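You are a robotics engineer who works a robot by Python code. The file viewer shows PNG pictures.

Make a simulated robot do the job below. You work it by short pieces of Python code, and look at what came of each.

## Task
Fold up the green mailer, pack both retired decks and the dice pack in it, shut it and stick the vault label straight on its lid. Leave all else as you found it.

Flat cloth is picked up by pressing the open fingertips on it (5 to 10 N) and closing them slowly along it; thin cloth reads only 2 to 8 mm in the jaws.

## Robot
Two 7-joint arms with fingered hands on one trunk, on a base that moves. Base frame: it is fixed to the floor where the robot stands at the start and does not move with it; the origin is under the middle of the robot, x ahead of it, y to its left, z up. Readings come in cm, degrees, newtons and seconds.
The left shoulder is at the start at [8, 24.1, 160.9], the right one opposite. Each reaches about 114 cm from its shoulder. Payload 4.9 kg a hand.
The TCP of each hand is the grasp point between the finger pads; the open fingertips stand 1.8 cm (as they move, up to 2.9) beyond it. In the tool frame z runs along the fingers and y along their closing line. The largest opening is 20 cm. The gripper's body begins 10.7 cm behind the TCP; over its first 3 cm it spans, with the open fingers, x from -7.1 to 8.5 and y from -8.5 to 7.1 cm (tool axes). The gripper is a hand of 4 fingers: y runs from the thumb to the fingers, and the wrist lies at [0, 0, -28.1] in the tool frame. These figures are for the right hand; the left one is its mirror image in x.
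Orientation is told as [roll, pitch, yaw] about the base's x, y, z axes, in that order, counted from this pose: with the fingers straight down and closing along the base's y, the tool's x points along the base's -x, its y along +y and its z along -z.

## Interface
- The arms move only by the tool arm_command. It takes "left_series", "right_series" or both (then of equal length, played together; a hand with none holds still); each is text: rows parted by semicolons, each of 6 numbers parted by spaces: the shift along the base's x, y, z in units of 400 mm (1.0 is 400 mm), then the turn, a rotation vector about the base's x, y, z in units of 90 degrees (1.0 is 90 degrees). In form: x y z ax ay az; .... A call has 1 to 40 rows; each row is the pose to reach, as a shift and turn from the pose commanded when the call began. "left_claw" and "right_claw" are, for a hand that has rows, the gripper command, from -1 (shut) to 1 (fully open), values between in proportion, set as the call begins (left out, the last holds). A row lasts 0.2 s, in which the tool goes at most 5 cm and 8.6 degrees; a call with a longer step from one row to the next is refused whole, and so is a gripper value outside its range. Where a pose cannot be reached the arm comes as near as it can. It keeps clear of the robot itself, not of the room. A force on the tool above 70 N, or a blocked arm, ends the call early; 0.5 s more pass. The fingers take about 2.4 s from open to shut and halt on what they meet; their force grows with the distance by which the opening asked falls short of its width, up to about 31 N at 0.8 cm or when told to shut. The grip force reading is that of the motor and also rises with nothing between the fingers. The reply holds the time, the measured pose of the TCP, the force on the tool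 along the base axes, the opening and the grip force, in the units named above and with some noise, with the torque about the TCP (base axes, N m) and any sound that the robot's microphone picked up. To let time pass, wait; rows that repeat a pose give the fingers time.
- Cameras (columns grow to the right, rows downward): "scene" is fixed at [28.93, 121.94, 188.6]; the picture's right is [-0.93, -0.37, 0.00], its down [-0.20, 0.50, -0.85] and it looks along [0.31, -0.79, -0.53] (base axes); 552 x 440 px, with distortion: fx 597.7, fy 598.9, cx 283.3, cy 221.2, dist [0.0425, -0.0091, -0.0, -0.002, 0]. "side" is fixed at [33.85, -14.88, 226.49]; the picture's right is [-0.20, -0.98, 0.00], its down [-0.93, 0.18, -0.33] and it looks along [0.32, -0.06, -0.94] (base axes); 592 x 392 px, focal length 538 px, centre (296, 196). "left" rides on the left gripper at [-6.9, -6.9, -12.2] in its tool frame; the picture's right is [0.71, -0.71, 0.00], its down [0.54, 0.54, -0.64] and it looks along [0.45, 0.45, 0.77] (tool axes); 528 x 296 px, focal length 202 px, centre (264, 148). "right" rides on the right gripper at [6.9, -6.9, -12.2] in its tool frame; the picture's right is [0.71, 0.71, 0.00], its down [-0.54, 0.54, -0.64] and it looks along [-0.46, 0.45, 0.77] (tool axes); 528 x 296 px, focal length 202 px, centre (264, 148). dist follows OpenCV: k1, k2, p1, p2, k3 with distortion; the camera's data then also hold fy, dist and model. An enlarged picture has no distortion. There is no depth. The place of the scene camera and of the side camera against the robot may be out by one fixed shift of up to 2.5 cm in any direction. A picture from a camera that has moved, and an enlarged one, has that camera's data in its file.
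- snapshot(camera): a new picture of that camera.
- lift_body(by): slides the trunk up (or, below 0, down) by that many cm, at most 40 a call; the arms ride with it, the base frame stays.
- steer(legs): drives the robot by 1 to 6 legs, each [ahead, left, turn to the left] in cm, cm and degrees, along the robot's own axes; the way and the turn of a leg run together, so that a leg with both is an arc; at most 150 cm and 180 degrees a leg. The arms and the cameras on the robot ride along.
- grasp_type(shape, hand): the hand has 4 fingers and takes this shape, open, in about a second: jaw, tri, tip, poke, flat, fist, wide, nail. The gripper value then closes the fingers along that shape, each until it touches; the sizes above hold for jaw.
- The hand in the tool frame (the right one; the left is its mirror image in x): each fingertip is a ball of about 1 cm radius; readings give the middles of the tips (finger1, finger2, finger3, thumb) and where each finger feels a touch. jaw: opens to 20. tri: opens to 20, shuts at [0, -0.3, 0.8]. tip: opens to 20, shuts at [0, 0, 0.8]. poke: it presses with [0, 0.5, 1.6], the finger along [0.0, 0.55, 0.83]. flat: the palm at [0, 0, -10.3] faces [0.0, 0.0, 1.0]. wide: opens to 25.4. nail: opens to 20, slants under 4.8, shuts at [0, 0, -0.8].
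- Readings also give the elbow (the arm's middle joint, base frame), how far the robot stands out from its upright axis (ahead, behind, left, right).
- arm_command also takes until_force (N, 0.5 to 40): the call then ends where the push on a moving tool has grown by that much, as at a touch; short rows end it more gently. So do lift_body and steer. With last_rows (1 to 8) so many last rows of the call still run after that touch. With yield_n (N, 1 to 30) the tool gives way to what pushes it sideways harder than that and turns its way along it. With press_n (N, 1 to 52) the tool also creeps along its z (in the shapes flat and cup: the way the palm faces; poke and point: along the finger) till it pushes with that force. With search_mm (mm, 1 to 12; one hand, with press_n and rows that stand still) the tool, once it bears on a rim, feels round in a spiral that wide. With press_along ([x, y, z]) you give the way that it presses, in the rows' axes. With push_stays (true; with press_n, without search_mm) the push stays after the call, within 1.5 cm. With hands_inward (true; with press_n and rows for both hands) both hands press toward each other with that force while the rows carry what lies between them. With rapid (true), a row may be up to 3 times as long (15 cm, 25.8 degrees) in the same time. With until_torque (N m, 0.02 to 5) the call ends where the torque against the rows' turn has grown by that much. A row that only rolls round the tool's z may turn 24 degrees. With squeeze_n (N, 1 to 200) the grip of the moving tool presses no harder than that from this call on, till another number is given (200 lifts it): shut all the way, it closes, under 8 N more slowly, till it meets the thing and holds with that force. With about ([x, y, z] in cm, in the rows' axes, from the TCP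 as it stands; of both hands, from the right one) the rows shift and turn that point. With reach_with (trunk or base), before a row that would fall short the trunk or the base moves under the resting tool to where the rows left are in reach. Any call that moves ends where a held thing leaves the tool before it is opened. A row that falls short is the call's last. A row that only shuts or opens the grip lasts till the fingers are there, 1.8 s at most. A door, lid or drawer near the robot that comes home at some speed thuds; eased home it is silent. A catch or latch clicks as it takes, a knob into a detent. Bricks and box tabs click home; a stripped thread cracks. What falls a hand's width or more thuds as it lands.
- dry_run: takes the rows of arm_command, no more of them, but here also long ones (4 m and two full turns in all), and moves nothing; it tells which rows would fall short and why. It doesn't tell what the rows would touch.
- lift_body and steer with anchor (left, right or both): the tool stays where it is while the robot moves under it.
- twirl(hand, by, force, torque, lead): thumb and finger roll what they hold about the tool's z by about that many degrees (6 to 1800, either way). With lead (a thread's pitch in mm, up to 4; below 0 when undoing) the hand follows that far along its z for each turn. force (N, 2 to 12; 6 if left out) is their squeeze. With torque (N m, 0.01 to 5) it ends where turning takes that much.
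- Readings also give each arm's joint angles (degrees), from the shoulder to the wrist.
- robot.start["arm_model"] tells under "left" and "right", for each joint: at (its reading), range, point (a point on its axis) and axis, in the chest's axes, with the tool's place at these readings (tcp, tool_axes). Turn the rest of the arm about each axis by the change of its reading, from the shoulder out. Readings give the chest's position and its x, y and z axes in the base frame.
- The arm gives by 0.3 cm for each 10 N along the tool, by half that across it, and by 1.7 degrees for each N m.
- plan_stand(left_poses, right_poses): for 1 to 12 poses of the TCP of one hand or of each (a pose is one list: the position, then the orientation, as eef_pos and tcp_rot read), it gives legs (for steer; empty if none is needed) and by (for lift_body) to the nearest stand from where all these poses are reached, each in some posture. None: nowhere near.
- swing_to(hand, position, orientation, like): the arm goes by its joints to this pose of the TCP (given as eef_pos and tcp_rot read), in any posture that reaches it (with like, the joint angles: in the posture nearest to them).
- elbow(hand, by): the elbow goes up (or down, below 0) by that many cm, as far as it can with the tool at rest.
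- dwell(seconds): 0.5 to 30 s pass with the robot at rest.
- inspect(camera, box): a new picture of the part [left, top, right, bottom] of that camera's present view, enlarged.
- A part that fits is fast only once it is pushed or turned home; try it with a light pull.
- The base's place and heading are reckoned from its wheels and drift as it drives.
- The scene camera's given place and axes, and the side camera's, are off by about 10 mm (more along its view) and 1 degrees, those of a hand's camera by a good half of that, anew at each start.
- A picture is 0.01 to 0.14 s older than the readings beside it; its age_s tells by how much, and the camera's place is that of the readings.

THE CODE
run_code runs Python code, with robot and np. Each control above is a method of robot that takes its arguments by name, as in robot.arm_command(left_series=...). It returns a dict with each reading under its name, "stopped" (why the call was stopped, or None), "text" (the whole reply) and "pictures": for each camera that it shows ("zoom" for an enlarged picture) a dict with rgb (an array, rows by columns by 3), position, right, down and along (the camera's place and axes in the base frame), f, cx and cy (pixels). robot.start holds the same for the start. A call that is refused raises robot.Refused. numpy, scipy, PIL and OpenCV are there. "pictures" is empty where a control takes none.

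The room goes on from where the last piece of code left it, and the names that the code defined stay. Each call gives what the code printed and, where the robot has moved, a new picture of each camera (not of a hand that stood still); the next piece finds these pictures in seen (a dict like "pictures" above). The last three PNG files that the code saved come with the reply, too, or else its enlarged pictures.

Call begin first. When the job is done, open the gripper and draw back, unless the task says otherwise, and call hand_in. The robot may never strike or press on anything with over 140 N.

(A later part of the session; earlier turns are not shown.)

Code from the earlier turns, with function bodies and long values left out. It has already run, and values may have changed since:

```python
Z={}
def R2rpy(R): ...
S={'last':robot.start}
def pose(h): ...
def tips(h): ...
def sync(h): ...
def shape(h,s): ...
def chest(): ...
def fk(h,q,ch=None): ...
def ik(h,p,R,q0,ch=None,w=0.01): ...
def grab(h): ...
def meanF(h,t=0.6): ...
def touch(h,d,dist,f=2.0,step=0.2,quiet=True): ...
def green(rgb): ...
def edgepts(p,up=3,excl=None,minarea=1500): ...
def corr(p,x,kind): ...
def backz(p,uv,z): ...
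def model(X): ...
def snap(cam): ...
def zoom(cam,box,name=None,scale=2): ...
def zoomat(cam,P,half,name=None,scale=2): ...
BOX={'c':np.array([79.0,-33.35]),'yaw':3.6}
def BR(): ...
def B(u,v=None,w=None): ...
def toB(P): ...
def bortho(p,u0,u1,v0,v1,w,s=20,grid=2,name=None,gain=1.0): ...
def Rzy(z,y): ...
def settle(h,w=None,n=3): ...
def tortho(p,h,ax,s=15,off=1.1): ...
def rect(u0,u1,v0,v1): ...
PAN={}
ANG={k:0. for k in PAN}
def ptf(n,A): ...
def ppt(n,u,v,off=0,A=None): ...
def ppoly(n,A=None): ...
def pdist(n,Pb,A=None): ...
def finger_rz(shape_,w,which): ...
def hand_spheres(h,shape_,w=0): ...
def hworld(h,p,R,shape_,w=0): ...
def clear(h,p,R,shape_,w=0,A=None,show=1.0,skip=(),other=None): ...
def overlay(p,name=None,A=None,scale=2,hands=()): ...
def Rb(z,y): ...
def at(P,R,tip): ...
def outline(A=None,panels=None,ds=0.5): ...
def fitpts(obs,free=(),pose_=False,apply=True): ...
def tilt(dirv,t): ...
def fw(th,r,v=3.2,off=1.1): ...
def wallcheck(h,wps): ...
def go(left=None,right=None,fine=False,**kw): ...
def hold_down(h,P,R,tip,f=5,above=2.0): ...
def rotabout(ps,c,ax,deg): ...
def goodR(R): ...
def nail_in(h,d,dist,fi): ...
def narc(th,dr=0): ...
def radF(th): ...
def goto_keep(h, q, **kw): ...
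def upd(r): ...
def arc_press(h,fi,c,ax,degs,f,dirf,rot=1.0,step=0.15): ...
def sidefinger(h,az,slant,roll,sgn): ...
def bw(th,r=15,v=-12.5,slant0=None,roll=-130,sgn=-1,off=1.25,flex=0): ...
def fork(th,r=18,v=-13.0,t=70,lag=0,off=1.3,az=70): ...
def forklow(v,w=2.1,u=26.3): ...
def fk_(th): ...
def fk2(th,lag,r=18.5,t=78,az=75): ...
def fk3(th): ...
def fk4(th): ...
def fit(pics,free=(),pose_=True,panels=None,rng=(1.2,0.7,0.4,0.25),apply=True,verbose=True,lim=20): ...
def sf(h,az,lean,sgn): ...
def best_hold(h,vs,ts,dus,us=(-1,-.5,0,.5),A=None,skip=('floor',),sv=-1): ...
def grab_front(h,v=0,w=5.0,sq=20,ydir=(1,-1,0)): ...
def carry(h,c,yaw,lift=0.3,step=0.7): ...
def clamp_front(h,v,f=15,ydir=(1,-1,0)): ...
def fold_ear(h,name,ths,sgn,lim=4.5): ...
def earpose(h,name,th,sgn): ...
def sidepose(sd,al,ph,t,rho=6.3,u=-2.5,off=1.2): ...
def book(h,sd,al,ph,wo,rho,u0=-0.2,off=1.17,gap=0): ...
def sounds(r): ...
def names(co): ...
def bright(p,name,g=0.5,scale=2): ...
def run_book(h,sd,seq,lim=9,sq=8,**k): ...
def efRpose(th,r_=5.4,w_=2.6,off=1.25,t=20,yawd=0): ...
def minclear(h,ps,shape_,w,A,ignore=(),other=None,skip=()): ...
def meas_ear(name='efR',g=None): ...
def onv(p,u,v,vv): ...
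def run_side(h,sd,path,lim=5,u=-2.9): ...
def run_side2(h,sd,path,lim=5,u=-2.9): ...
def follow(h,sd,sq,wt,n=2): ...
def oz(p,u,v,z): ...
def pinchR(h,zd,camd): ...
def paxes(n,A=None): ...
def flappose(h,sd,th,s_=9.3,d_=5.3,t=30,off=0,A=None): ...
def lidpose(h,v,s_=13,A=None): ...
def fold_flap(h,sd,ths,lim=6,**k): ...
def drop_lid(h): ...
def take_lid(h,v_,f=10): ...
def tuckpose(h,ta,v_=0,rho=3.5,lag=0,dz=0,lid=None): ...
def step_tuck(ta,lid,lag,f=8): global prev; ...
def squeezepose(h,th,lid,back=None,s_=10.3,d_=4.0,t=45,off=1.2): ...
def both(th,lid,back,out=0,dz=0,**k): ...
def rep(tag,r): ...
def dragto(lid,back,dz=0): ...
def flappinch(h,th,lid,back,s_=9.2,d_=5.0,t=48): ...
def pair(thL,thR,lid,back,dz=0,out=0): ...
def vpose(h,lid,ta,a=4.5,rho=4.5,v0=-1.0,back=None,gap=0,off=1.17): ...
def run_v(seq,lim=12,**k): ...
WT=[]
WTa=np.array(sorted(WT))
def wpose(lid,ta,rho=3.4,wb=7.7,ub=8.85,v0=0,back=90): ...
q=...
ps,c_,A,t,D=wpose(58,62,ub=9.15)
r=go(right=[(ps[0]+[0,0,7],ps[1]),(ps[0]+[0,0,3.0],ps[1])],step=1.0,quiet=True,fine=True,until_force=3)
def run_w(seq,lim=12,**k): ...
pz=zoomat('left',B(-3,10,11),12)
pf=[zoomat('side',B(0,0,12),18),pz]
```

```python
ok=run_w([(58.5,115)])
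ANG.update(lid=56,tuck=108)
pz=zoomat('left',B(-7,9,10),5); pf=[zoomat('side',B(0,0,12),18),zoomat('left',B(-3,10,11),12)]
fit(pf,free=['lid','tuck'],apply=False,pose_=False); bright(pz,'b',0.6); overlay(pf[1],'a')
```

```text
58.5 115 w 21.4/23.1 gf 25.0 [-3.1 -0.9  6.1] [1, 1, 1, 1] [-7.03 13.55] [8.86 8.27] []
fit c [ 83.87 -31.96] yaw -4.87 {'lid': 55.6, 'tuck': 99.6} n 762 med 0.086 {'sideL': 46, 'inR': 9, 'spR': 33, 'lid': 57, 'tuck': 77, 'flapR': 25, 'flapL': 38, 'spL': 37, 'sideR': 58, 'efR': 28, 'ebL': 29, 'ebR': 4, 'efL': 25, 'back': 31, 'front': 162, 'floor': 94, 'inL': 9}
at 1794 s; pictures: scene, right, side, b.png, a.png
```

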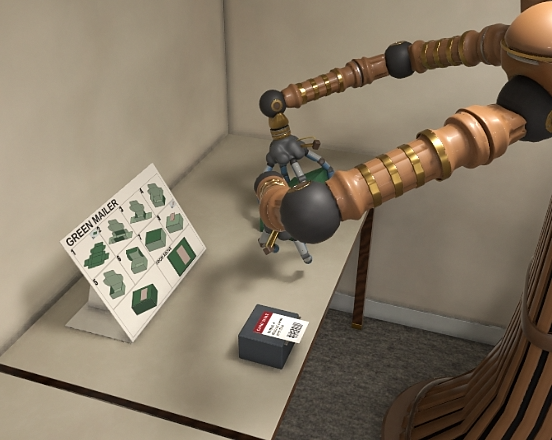

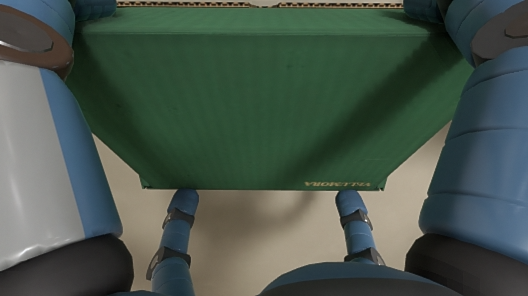

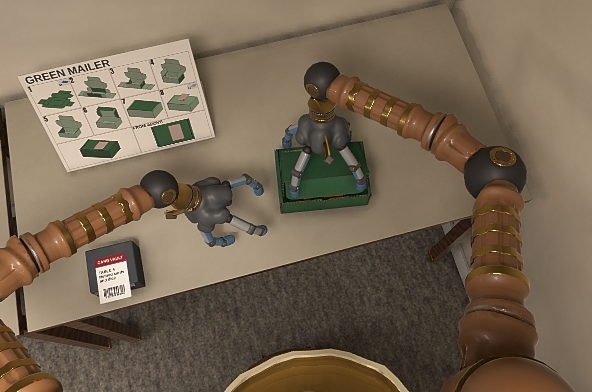

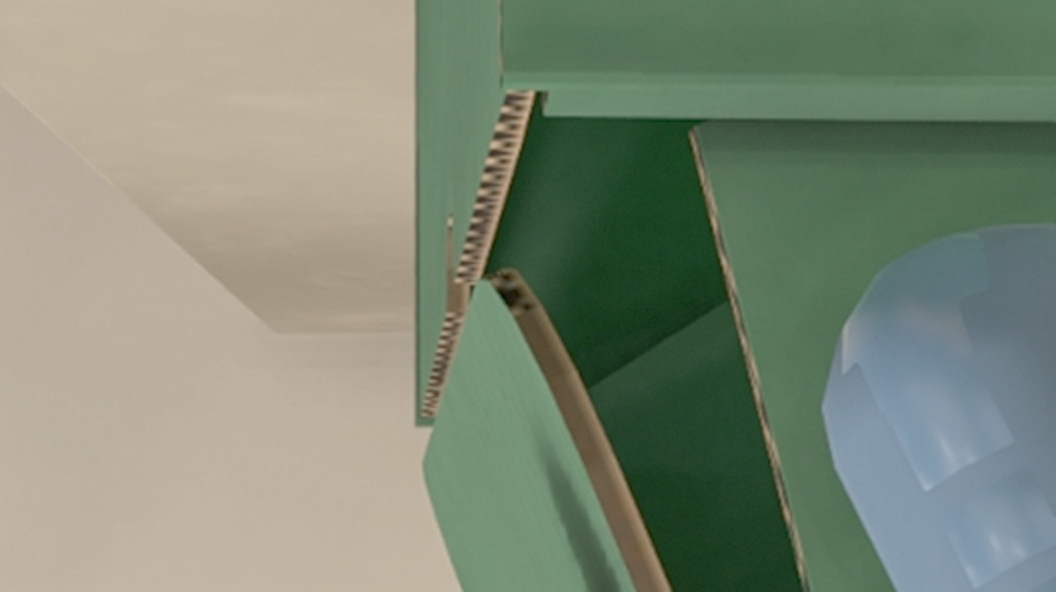

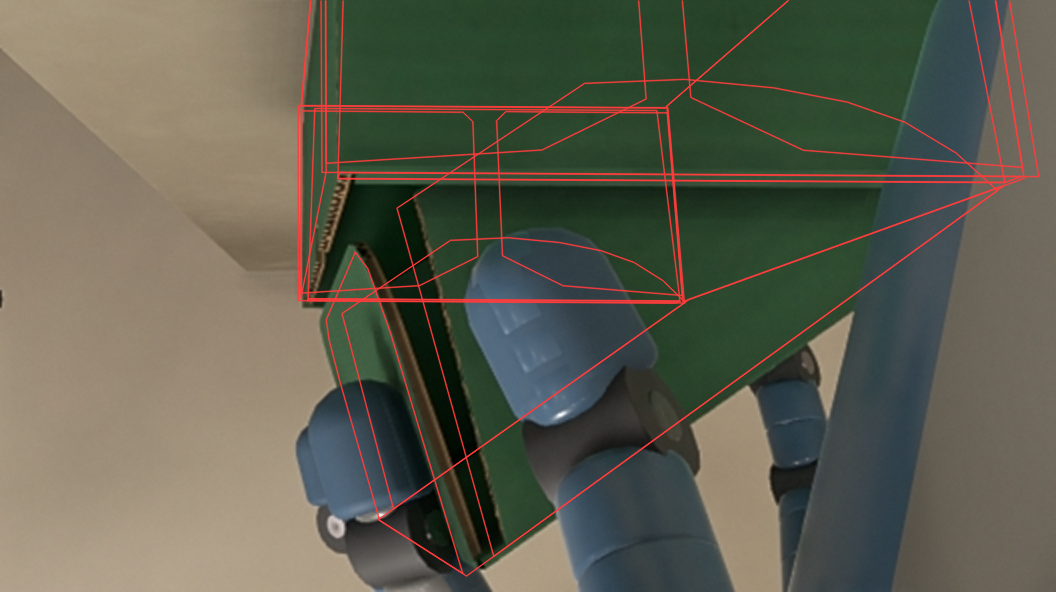

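```python
import inspect as _i
print(BOX, ANG)
print(S['last']['text'])
p=zoomat('left',B(-7,9,10),5,'a.png')
```

```text
{'c': array([ 83.62, -31.96]), 'yaw': -4.868613616380654} {'floor': 0.0, 'front': 89.8, 'back': 90.1305395187866, 'lid': 56, 'tuck': 108, 'efL': 90, 'ebL': 90, 'flapL': 89, 'sideL': 90, 'spL': 90, 'inL': 90, 'efR': 90, 'ebR': 90, 'flapR': 89, 'sideR': 90, 'spR': 90, 'inR': 90}
t: 1793.3
left_eef_pos: [76.15, -9.45, 93.48]
left_tcp_rot: [25.6, 23.1, 134.8]
left_ft_force: [-0.1, -0.8, -0.7]
left_mean force: [0.09, 0.3, 0.05]
left_torque: [0.0, 0.02, 0.02]
left_gripper_width: 11.96
left_finger_force: 0.0
left_shape: jaw
left_fingertips: [[-6.94, 0.02, 0.77], [-0.08, 6.89, 0.8], [6.88, 0.0, 0.7], [0.03, -7.06, 0.8]]
left_joint angles: [45.8, 73.6, -115.1, 100.3, 94.6, -43.3, -93.7]
left_elbow: [55.94, 38.13, 133.0]
right_eef_pos: [84.75, -32.04, 94.82]
right_tcp_rot: [-12.9, 12.7, -51.3]
right_ft_force: [-3.2, -0.6, 6.1]
right_mean force: [-3.33, -0.08, 6.23]
right_torque: [-0.02, -0.2, 0.08]
right_gripper_width: 23.1
right_finger_force: 25.0
right_shape: wide
right_fingertips: [[11.86, -0.24, 0.0], [0.25, 11.92, -0.04], [-11.6, -0.23, 0.17], [-0.02, -12.23, -0.08]]
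right_touch: [[10.83, 0.42, -3.2], [0.7, 11.39, 0.28], [-11.02, -0.74, 0.33], [-0.62, -11.21, -3.24]]
right_joint angles: [32.9, 70.7, -97.6, 73.3, 86.6, -89.7, 1.7]
right_elbow: [61.21, -57.4, 131.86]
right joints allow a turn about the tool's z of: [170.0, -170.0]
trunk travel left (down, up): [-49.2, 34.8]
robot x, y, heading: [15.63, -13.48, -0.3]
stands out: [84.3, 30.0, 60.1, 51.6]
chest position: [16.38, -13.72, 147.23]
chest axes: [[1.0, -0.0019, -0.0046], [0.0019, 1.0, -0.0002], [0.0046, 0.0002, 1.0]]
at 1794 s; pictures: a.png.png
```

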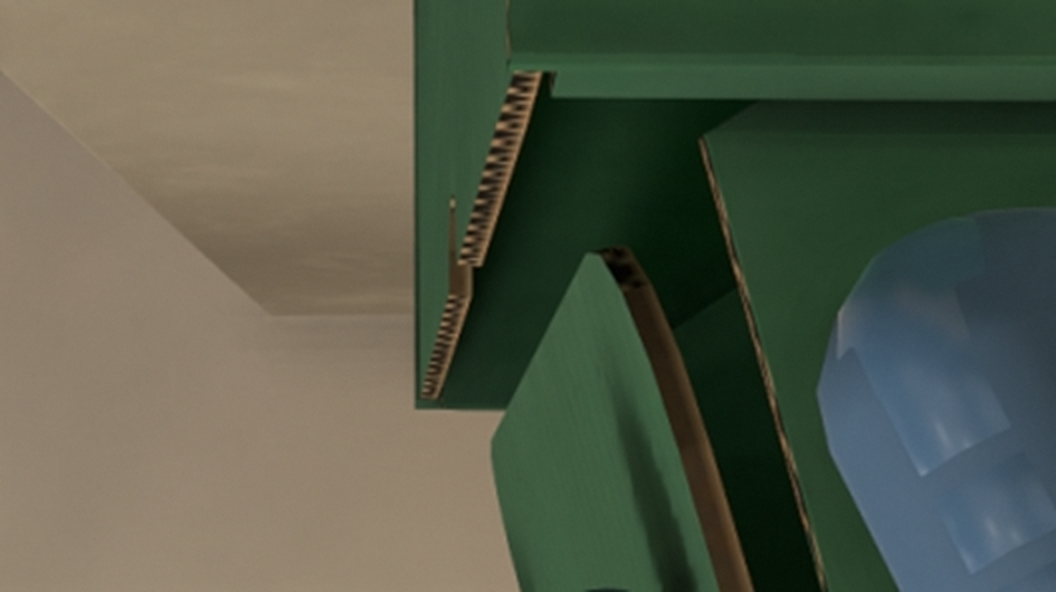

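```python
print(PAN['tuck'])
def onv(p,u,v,vv):
    u=(u+.5)/2-.5; v=(v+.5)/2-.5
    d=p['along']+p['right']*(u-p['cx'])/p['f']+p['down']*(v-p['cy'])/p['f']
    o=toB(p['position']); d=BR().T@d
    t=(vv-o[1])/d[1]; return o+t*d
print(toB(p['position']), p['rgb'].shape)
for nm,(a,b),vv in [('wall near in',(543,72),11.12),('wall far in',(440,398),-11.12),('wall far out',(421,398),-11.12),('tip near out',(588,253),9.3),('tip near out',(588,253),8.3),('tip far out',(492,440),-9.3),('tip far out',(492,440),-8.3)]:
    print(nm,onv(p,a,b,vv))
overlay(p,'ov')
q=snap('left'); overlay(q,'ov2',hands=('right',))
```

```text
('lid', (30.95, 0), (0, -1, 0), [(30.95, -10.3), (30.95, 10.3), (36.2, 10.3), (37.8, 9.65), (38.45, 8.1), (38.45, -8.1), (37.8, -9.65), (36.2, -10.3)])
[-8.97 38.04 14.31] (296, 528, 3)
wall near in [-7.06 11.12  8.26]
wall far in [ -7.19 -11.12   8.58]
wall far out [ -7.49 -11.12   8.58]
tip near out [-6.53  9.3   9.6 ]
tip near out [-6.45  8.3   9.43]
tip far out [-6.47 -9.3   9.43]
tip far out [-6.52 -8.3   9.53]
at 1794 s; pictures: ov.png, ov2.png
```

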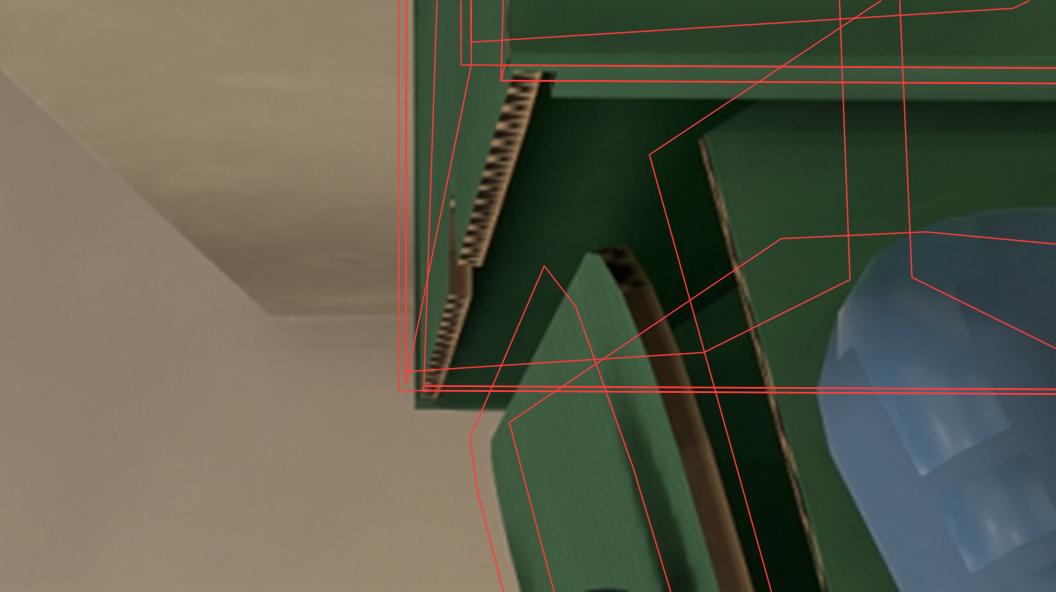

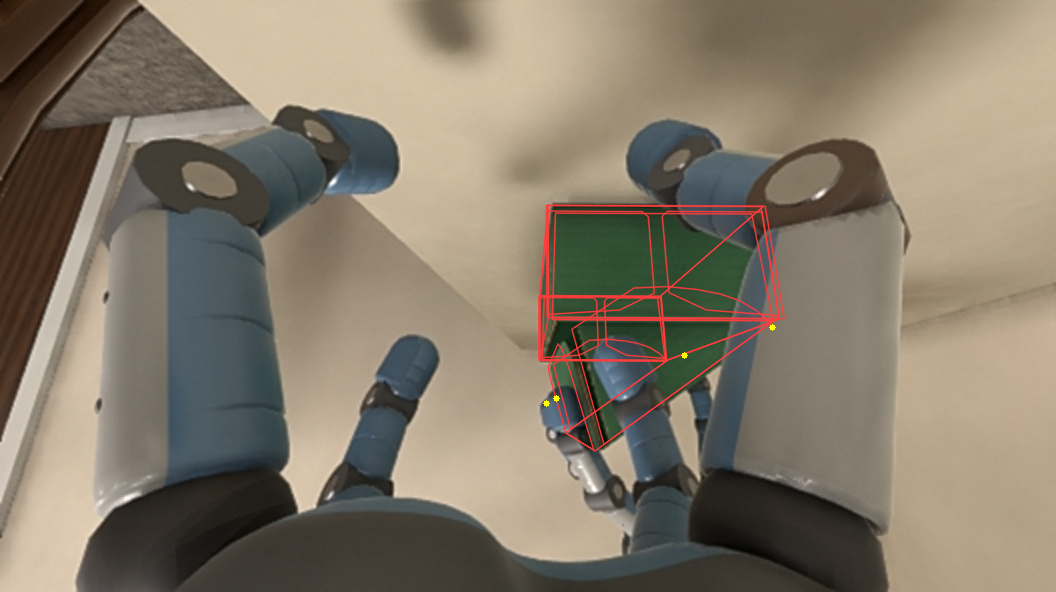

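```python
ok=run_w([(61,115),(64,114)])
p=zoomat('left',B(-7,9,10),5); bright(p,'a',0.7)
```

```text
61 115 w 21.3/20.3 gf 0.6 [-0.8  0.1 19.3] [1, 1, 1, 1] [-6.65 12.43] [9.18 8.71] []
64 114 w 21.4/20.5 gf 0.9 [-1.2 -0.  16.2] [1, 1, 1, 1] [-7.02 11.67] [9.24 8.45] []
at 1796 s; pictures: scene, right, side, a.png
```

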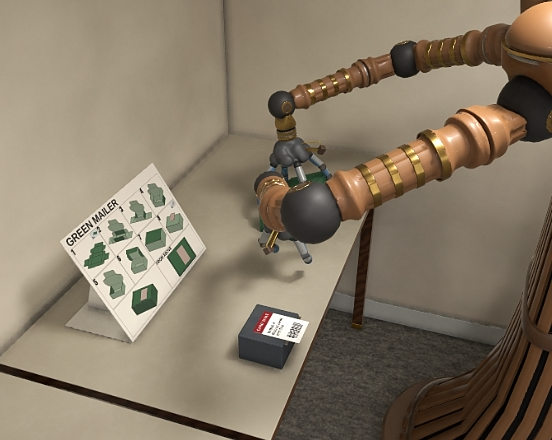

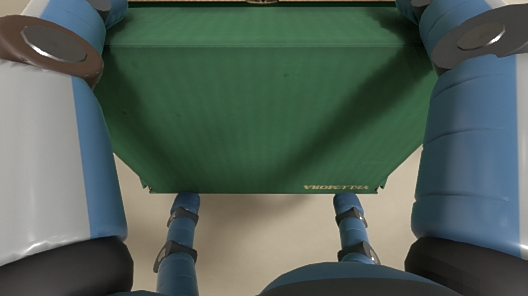

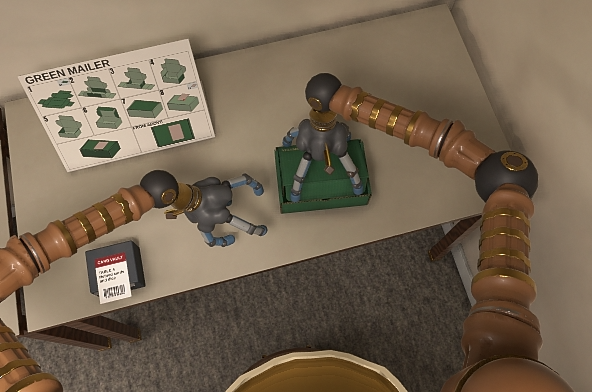

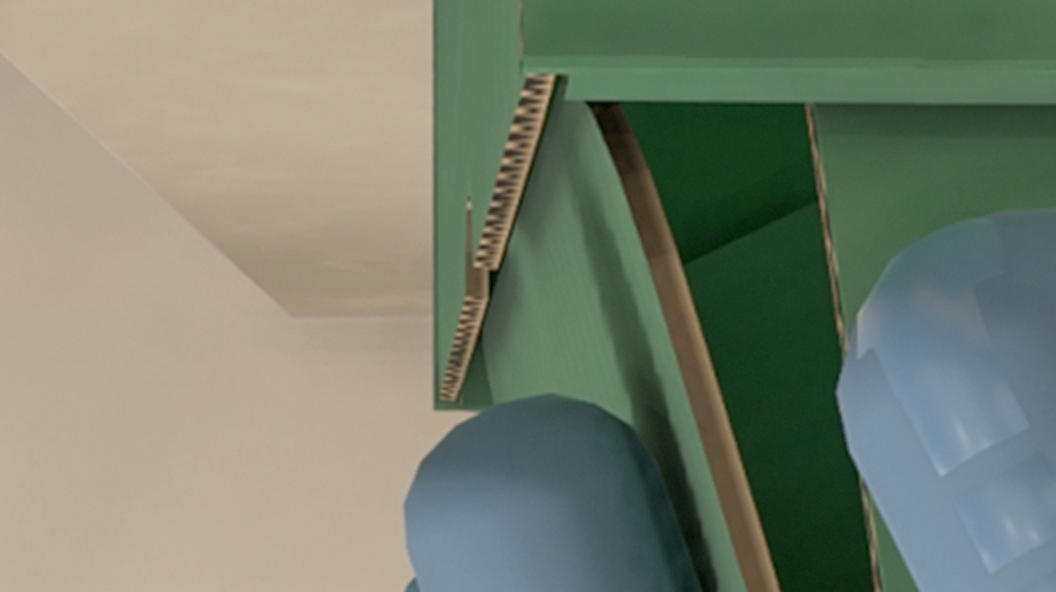

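```python
r=S['last']; P,R=pose('right')
print(toB(P), BR().T@r['right_ft_force'], BR().T@np.array(r['right_torque']))
print(toB(np.array(r['right_touch'])@R.T+P)); print(toB(tips('right')))
F=BR().T@r['right_ft_force']; T=BR().T@np.array(r['right_torque'])
print('lever u', -T[1]/F[2]*100)
zoomat('side',B(0,0,9),18,'s')
```

```text
[ 1.07  0.33 10.71] [-1.2 -0.  16.2] [-0.03 -1.01 -0.23]
[[-4.98  7.49 14.78]
 [ 8.76  8.19  8.31]
 [ 8.67 -7.54  8.25]
 [-5.15 -7.21 14.68]]
[[-7.06  7.95 11.62]
 [ 9.39  8.12  8.47]
 [ 9.1  -7.51  8.43]
 [-6.99 -7.78 11.71]]
lever u 6.213435010619953
at 1796 s; pictures: s.png
```

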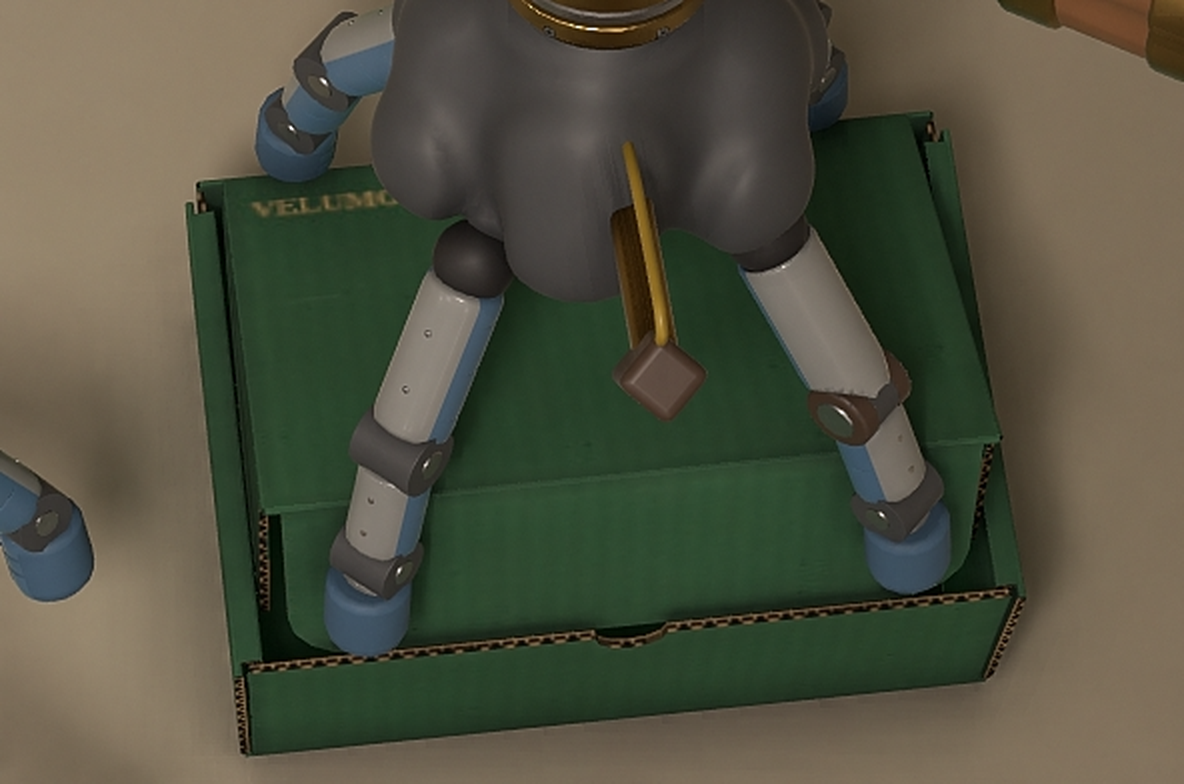

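```python
ok=run_w([(66,112),(69,109),(72,106)],wb=8.3,ub=9.25)
p=zoomat('left',B(-7,9,10),5); bright(p,'a',0.7)
zoomat('side',B(0,0,9),18,'s')
```

```text
R [ 84.69 -31.78  94.82] [ -7.4   7.2 -50.6] F [0.4, -0.1, 0.1] w 21.76 gf 0.0 el [ 60. -60. 132.]
    right joints allow a turn about the tool's z of: [170.0, -180.0] | stopped in row 2 (right hand): the force on the tool changed by as much as was asked; the commanded pose now lies on the row's line, as far along as the tool got
   STOPPED: stopped in row 2 (right hand): the force on the tool changed by as much as was asked; the commanded pose now lies on the row's line, as far along as the tool got
66 112 w 22.0/21.8 gf 0.0 [ 0.4 -0.1  0.1] None [-7.32 12.1 ] [9.4  9.09] ["stopped in row 2 (right hand): the force on the tool changed by as much as was asked; the commanded pose now lies on the row's line, as far along as the tool got"]
at 1799 s; pictures: scene, right, side, a.png, s.png
```

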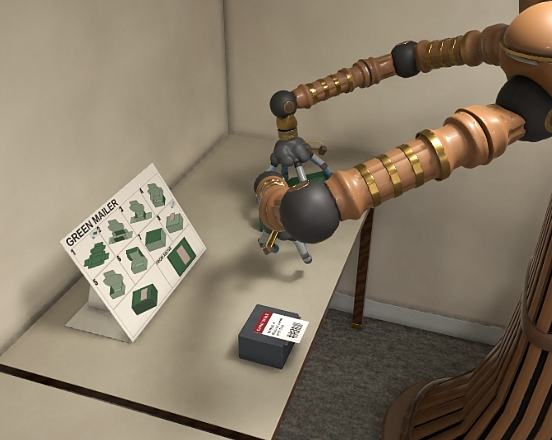

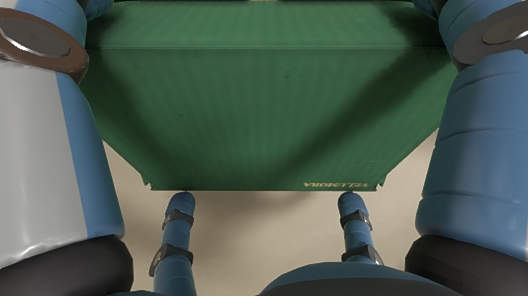

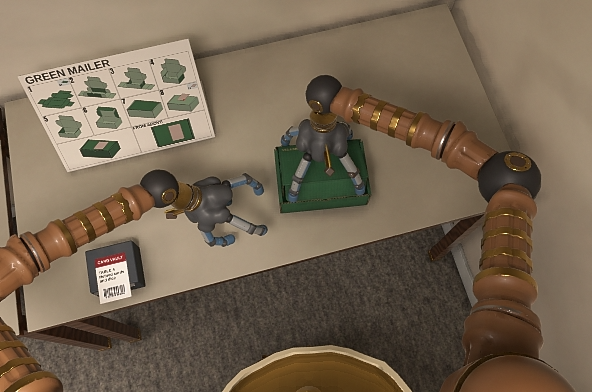

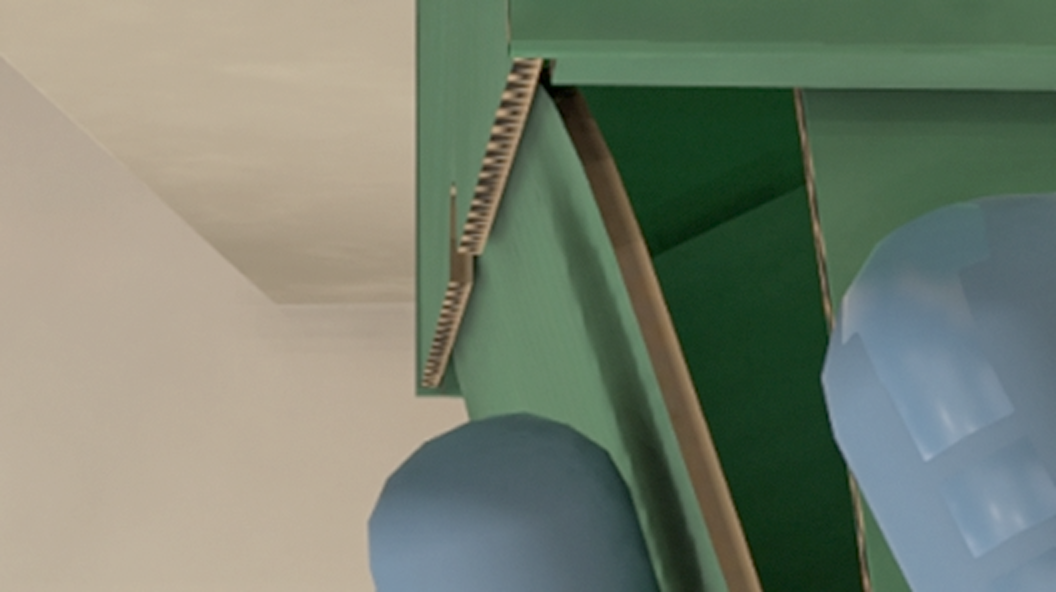

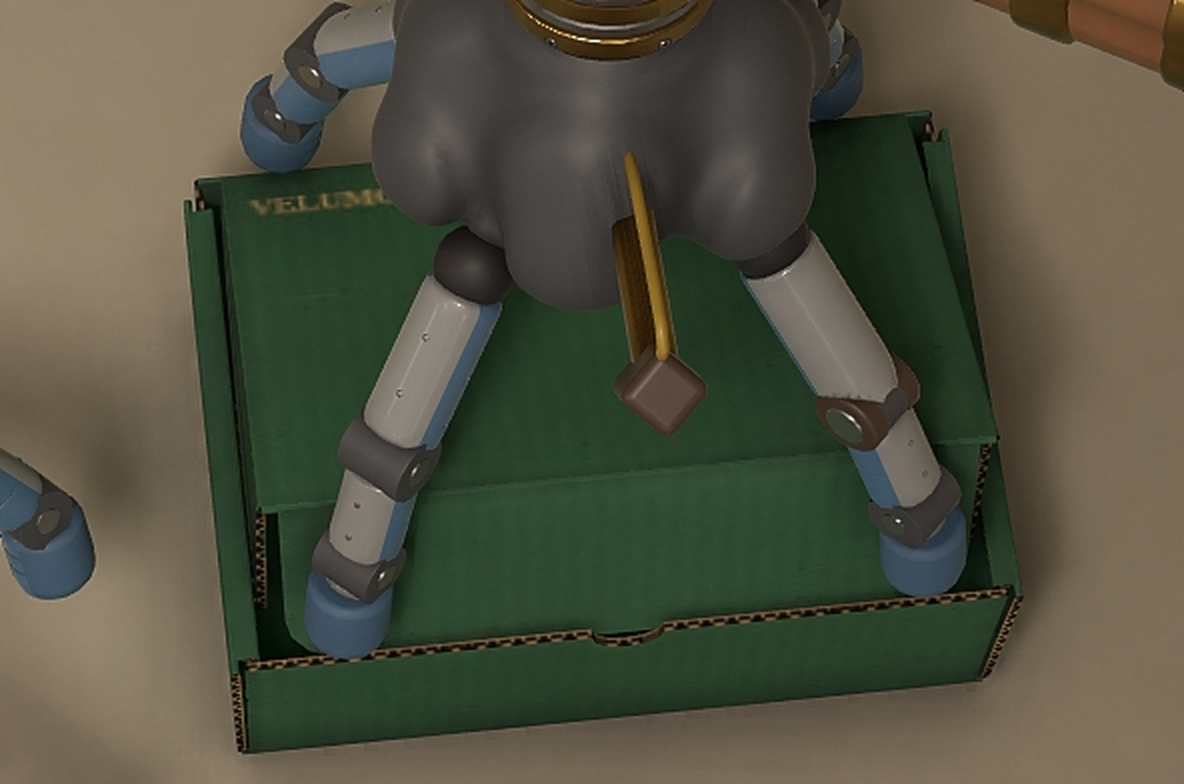

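```python
sync('right'); P,R=pose('right')
go(right=[P+[0,0,1.0]],rw=19,step=0.5,squeeze_n=25)
Rv=pinchR('right',np.array([0,0,-1.]),np.array([-1.,0,0]))
print(R2rpy(Rv), R2rpy(R))
go(right=[P+[0,0,6],(P+[0,0,14],Rv)],step=2)
shape('right','jaw')
ANG.update(lid=62,tuck=103); BOX['c']=np.array([83.9,-31.9])
pics=[snap('right'),zoomat('side',B(0,0,9),20),snap('left')]
fit(pics,free=('lid','tuck'))
for i,p in enumerate(pics): overlay(p,'ov%d'%i)
```

```text
R [ 84.88 -31.69  95.76] [ -7.5   7.3 -50.5] F [0.5, 0.1, 1.4] w 24.16 gf 0.0 el [ 60. -60. 132.]
    right joints allow a turn about the tool's z of: [170.0, -180.0]
[  0.     0.   -49.87] [ -7.4   7.2 -50.6]
R [ 84.61 -31.69 108.85] [  0.1   0.2 -49.7] F [-0.5, 0.7, -0.8] w 24.17 gf 0.0 el [ 59. -65. 139.]
    right joints allow a turn about the tool's z of: [160.0, -190.0]
fit c [ 84.   -31.91] yaw -5.08 {'lid': 65.0, 'tuck': 106.9} n 1196 med 0.120 {'inR': 22, 'spR': 37, 'lid': 147, 'tuck': 140, 'flapR': 44, 'flapL': 70, 'spL': 55, 'sideR': 53, 'efR': 27, 'ebL': 40, 'ebR': 5, 'floor': 142, 'efL': 46, 'back': 66, 'front': 186, 'sideL': 90, 'inL': 26}
at 1802 s; pictures: scene, right, side, ov0.png, ov1.png, ov2.png
```

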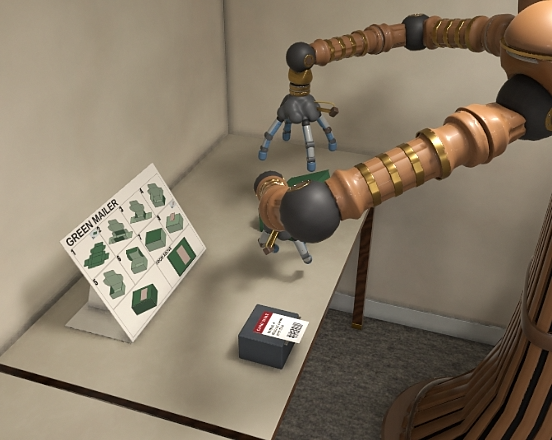

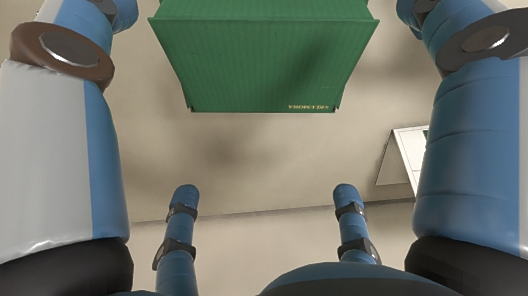

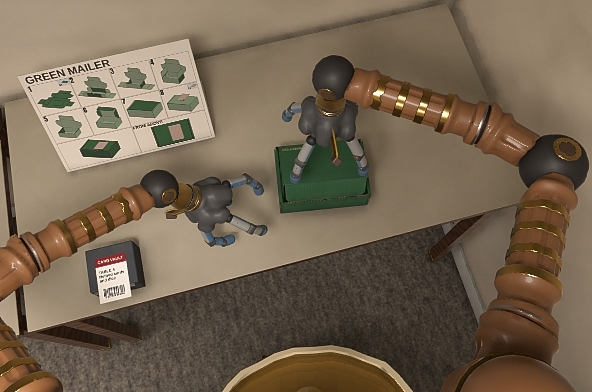

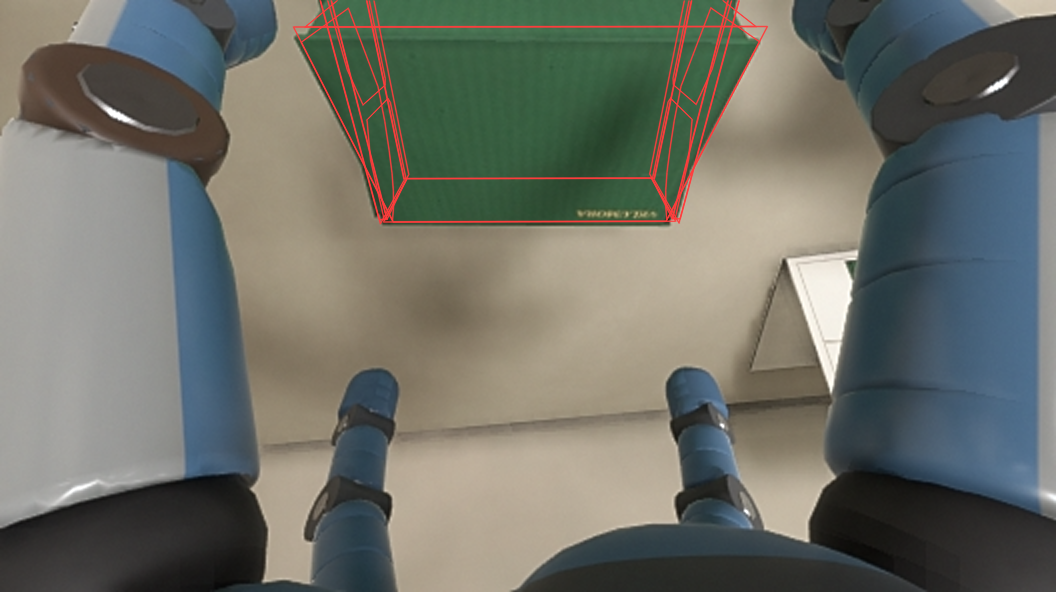

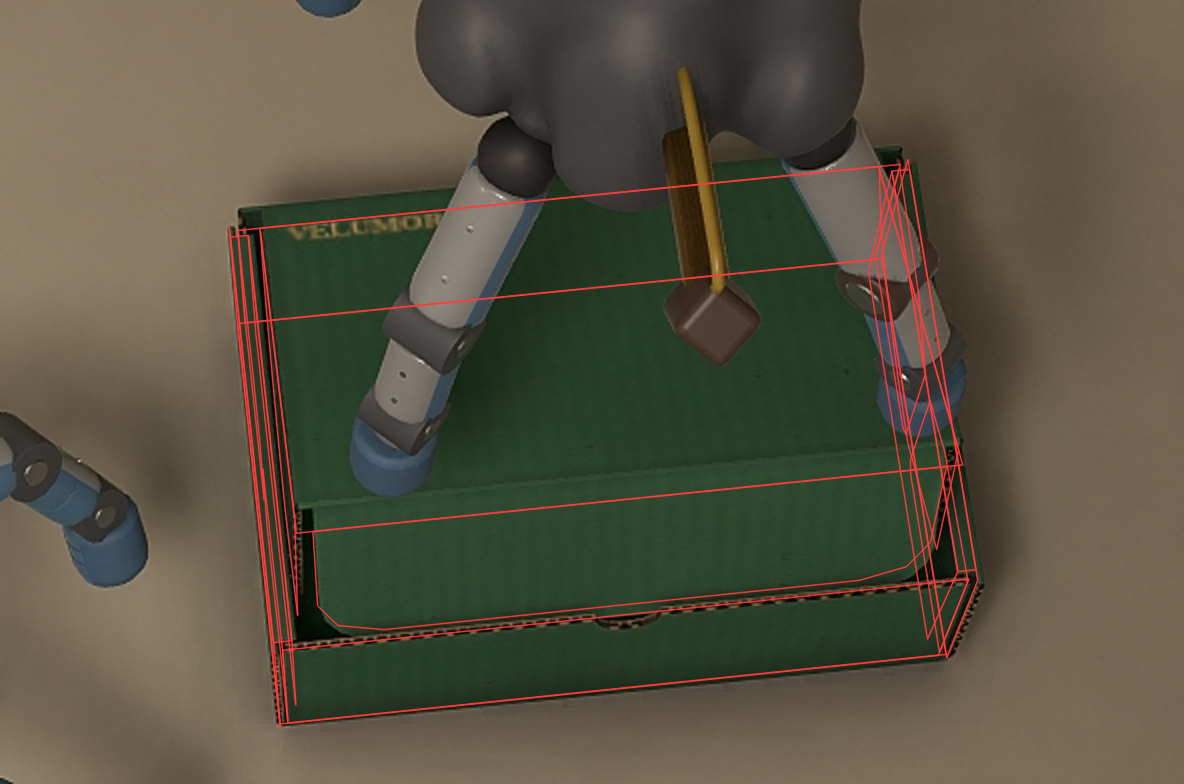

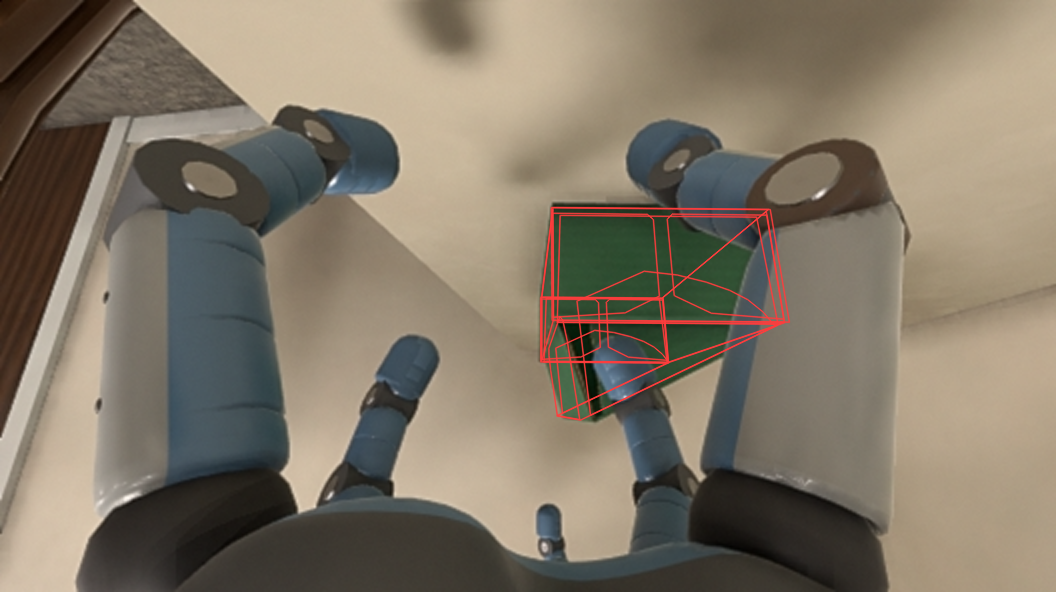

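```python
ANG.update(back=86,lid=66,tuck=106)
fit(pics,free=('back','lid','tuck'))
overlay(pics[1],'ov1')
sync('right')
def lp(lid,s=12.0,v=0.0,back=None):
    A={'lid':lid}
    if back is not None: A['back']=back
    return at(B(ppt('lid',15.9+s,v,-1.15,A)),Rv,[0,0,0.8])
for l in [55,60,65,70,80,90,94]: print(l,toB(lp(l)[0]))
```

```text
fit c [ 83.98 -31.91] yaw -5.15 {'back': 87.4, 'lid': 67.6, 'tuck': 103.7} n 1246 med 0.107 {'inR': 21, 'spR': 37, 'lid': 184, 'tuck': 162, 'flapR': 41, 'flapL': 69, 'spL': 54, 'sideR': 54, 'efR': 27, 'ebL': 37, 'ebR': 6, 'floor': 141, 'efL': 46, 'back': 67, 'front': 184, 'sideL': 90, 'inL': 26}
55 [-0.72  0.   17.38]
60 [-1.41  0.   16.58]
65 [-2.02  0.   15.73]
70 [-2.56 -0.   14.82]
80 [-3.38 -0.   12.89]
90 [-3.86 -0.   10.84]
94 [-3.95  0.   10.01]
at 1802 s; pictures: ov1.png
```

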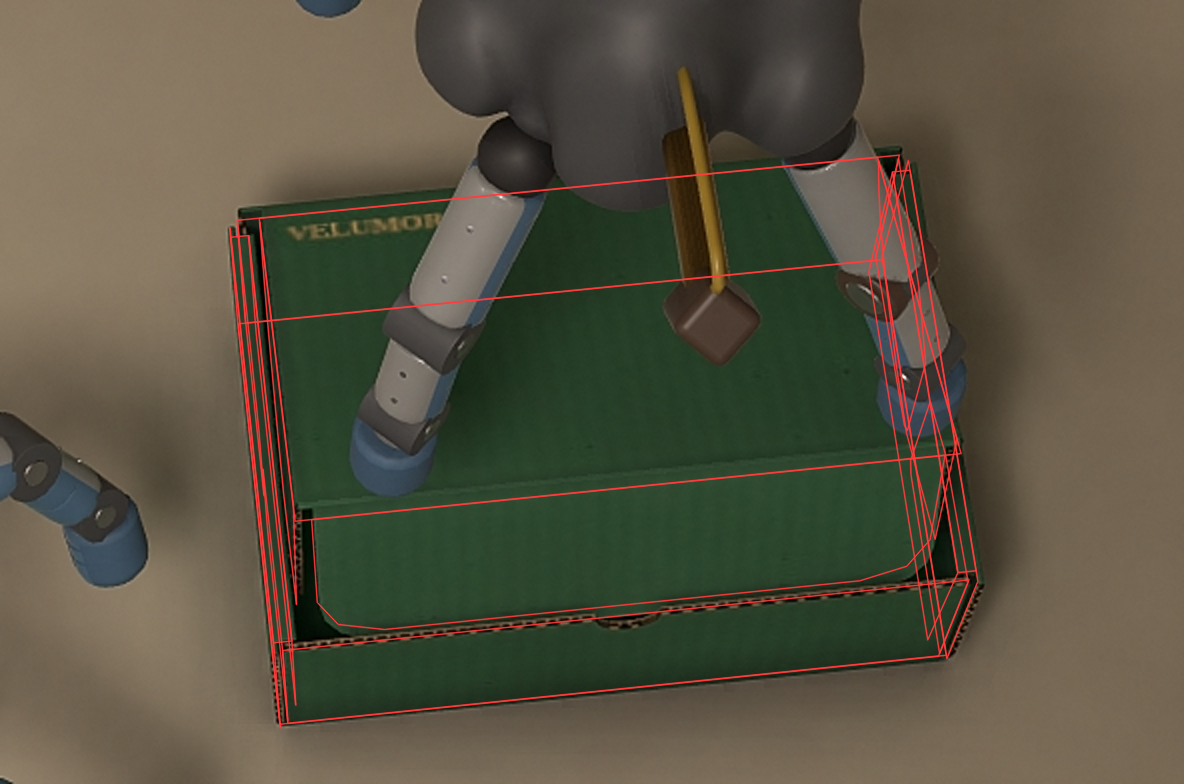

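```python
go(right=[(B(-1,0,22),Rv)],rw=0.6,step=1.0,hold=10,squeeze_n=10)
go(right=[lp(55,12.3)],step=1.0)
for l in [62,66,70,74,78,82]:
    r=go(right=[lp(l,12.3)],step=0.4,until_force=8,quiet=True,hold=2)
    print(l,toB(pose('right')[0]),(BR().T@r['right_ft_force']).round(1),sounds(r))
    if r.get('stopped'): break
p=zoomat('left',B(-7,9,10),6); bright(p,'a',0.7)
zoomat('side',B(0,0,9),18,'s')
```

```text
R [ 83.06 -31.81 106.03] [  0.3  -0.2 -50.1] F [-0.1, 0.2, 0.2] w 1.24 gf 3.9 el [ 58. -65. 137.]
    left_mean force: [-0.05, 0.11, 0.02] | right_mean force: [0.1, 0.02, 0.04] | right joints allow a turn about the tool's z of: [160.0, -190.0]
R [ 82.88 -31.84 101.6 ] [ -0.4   0.1 -49.7] F [0.1, 0.9, 0.2] w 0.66 gf 0.0 el [ 57. -65. 135.]
    right joints allow a turn about the tool's z of: [170.0, -190.0]
62 [-1.92 -0.06 16.32] [ 0.6  0.7 -0.2] []
66 [-2.49 -0.07 15.78] [-0.4 -0.2  1.5] []
70 [-2.7   0.09 14.92] [0.6 1.  1.6] []
74 [-3.35  0.07 14.19] [ 1.4 -0.1  1.1] []
78 [-3.58 -0.13 13.21] [ 0.3  0.4 -0.4] []
82 [-3.74  0.04 12.65] [-0.6 -0.5  1.6] []
at 1814 s; pictures: scene, right, side, a.png, s.png
```

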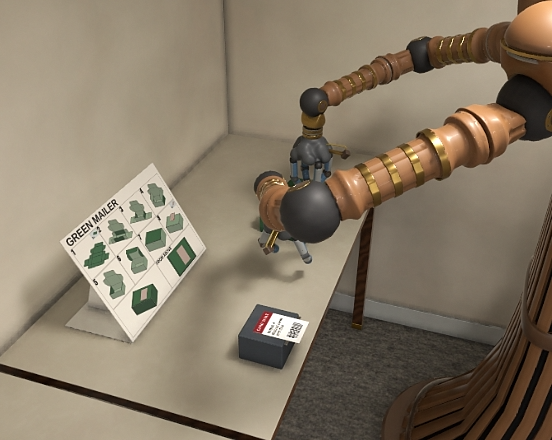

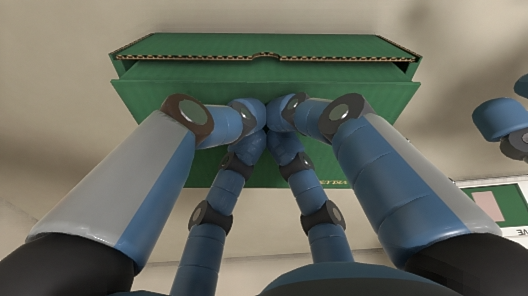

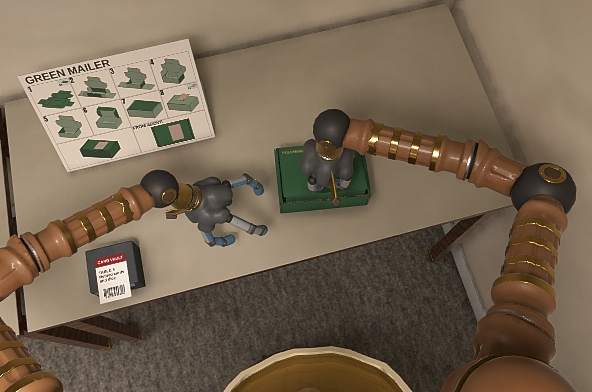

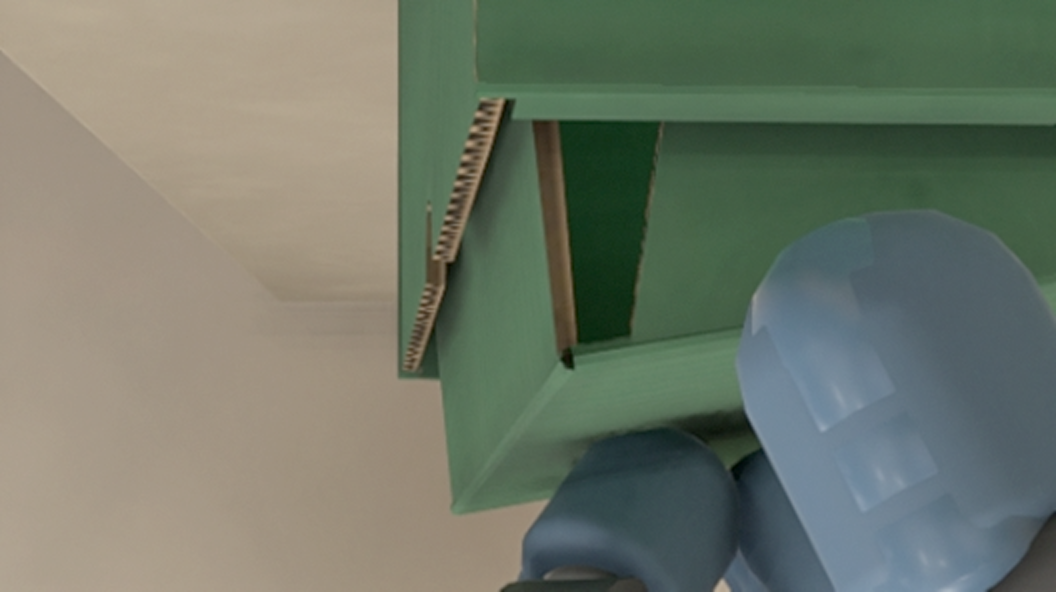

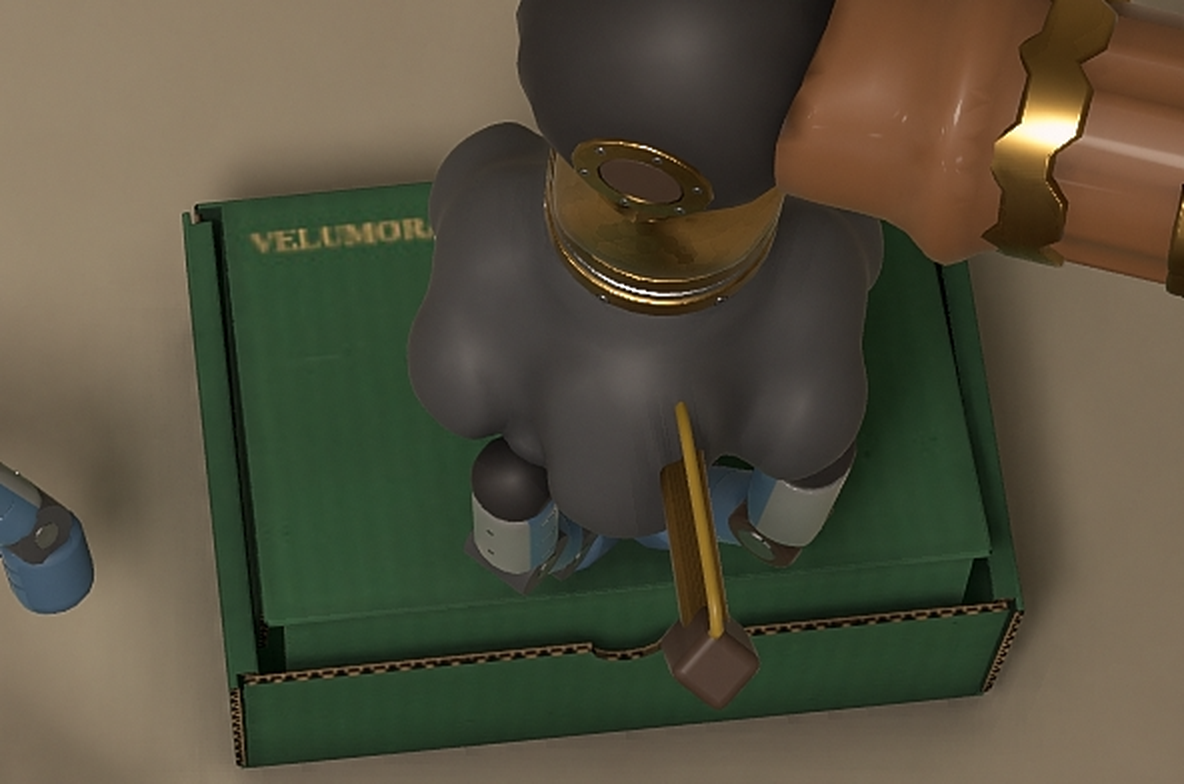

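```python
for u,w in [(-4.1,11.8),(-4.4,11.0),(-4.6,10.5),(-4.7,10.2),(-4.8,9.9),(-4.8,9.6)]:
    r=go(right=[(B(u,0,w),Rv)],step=0.2,until_force=6,quiet=True,hold=3)
    print(toB(pose('right')[0]),(BR().T@r['right_ft_force']).round(1),r.get('right_mean force'),sounds(r))
    if r.get('stopped') or r['right_mean force'][2]>7: break
p=zoomat('left',B(-5,9,8.5),8); bright(p,'a',0.7)
zoomat('side',B(0,0,9),18,'s')
```

```text
[-4.09  0.11 11.76] [ 0.1 -0.5  1.9] [-0.09, -0.22, 1.28] []
[-4.39 -0.02 11.09] [0.4 0.1 0.4] [0.04, 0.69, 1.57] []
[-4.37 -0.09 10.57] [ 0.3 -0.2  2.1] [0.32, -0.63, 2.05] []
[-4.87  0.02 10.21] [1.  0.4 2.3] [0.92, 0.41, 2.06] []
R [ 79.18 -31.51  94.  ] [ -0.5  -0.3 -49.7] F [-0.3, 0.4, 0.1] w 0.75 gf 0.1 el [ 56. -65. 131.]
    left_mean force: [0.59, -0.77, 0.79] | right_mean force: [-1.16, -0.43, 6.92] | right joints allow a turn about the tool's z of: [180.0, -200.0] | stopped in row 4 (right hand): the force on the tool changed by as much as was asked; the commanded pose now lies on the row's line, as far along as the tool got
   STOPPED: stopped in row 4 (right hand): the force on the tool changed by as much as was asked; the commanded pose now lies on the row's line, as far along as the tool got
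[-4.82 -0.03 10.03] [-0.3  0.4  0.1] [-1.16, -0.43, 6.92] ["stopped in row 4 (right hand): the force on the tool changed by as much as was asked; the commanded pose now lies on the row's line, as far along as the tool got"]
at 1822 s; pictures: scene, right, side, a.png, s.png
```

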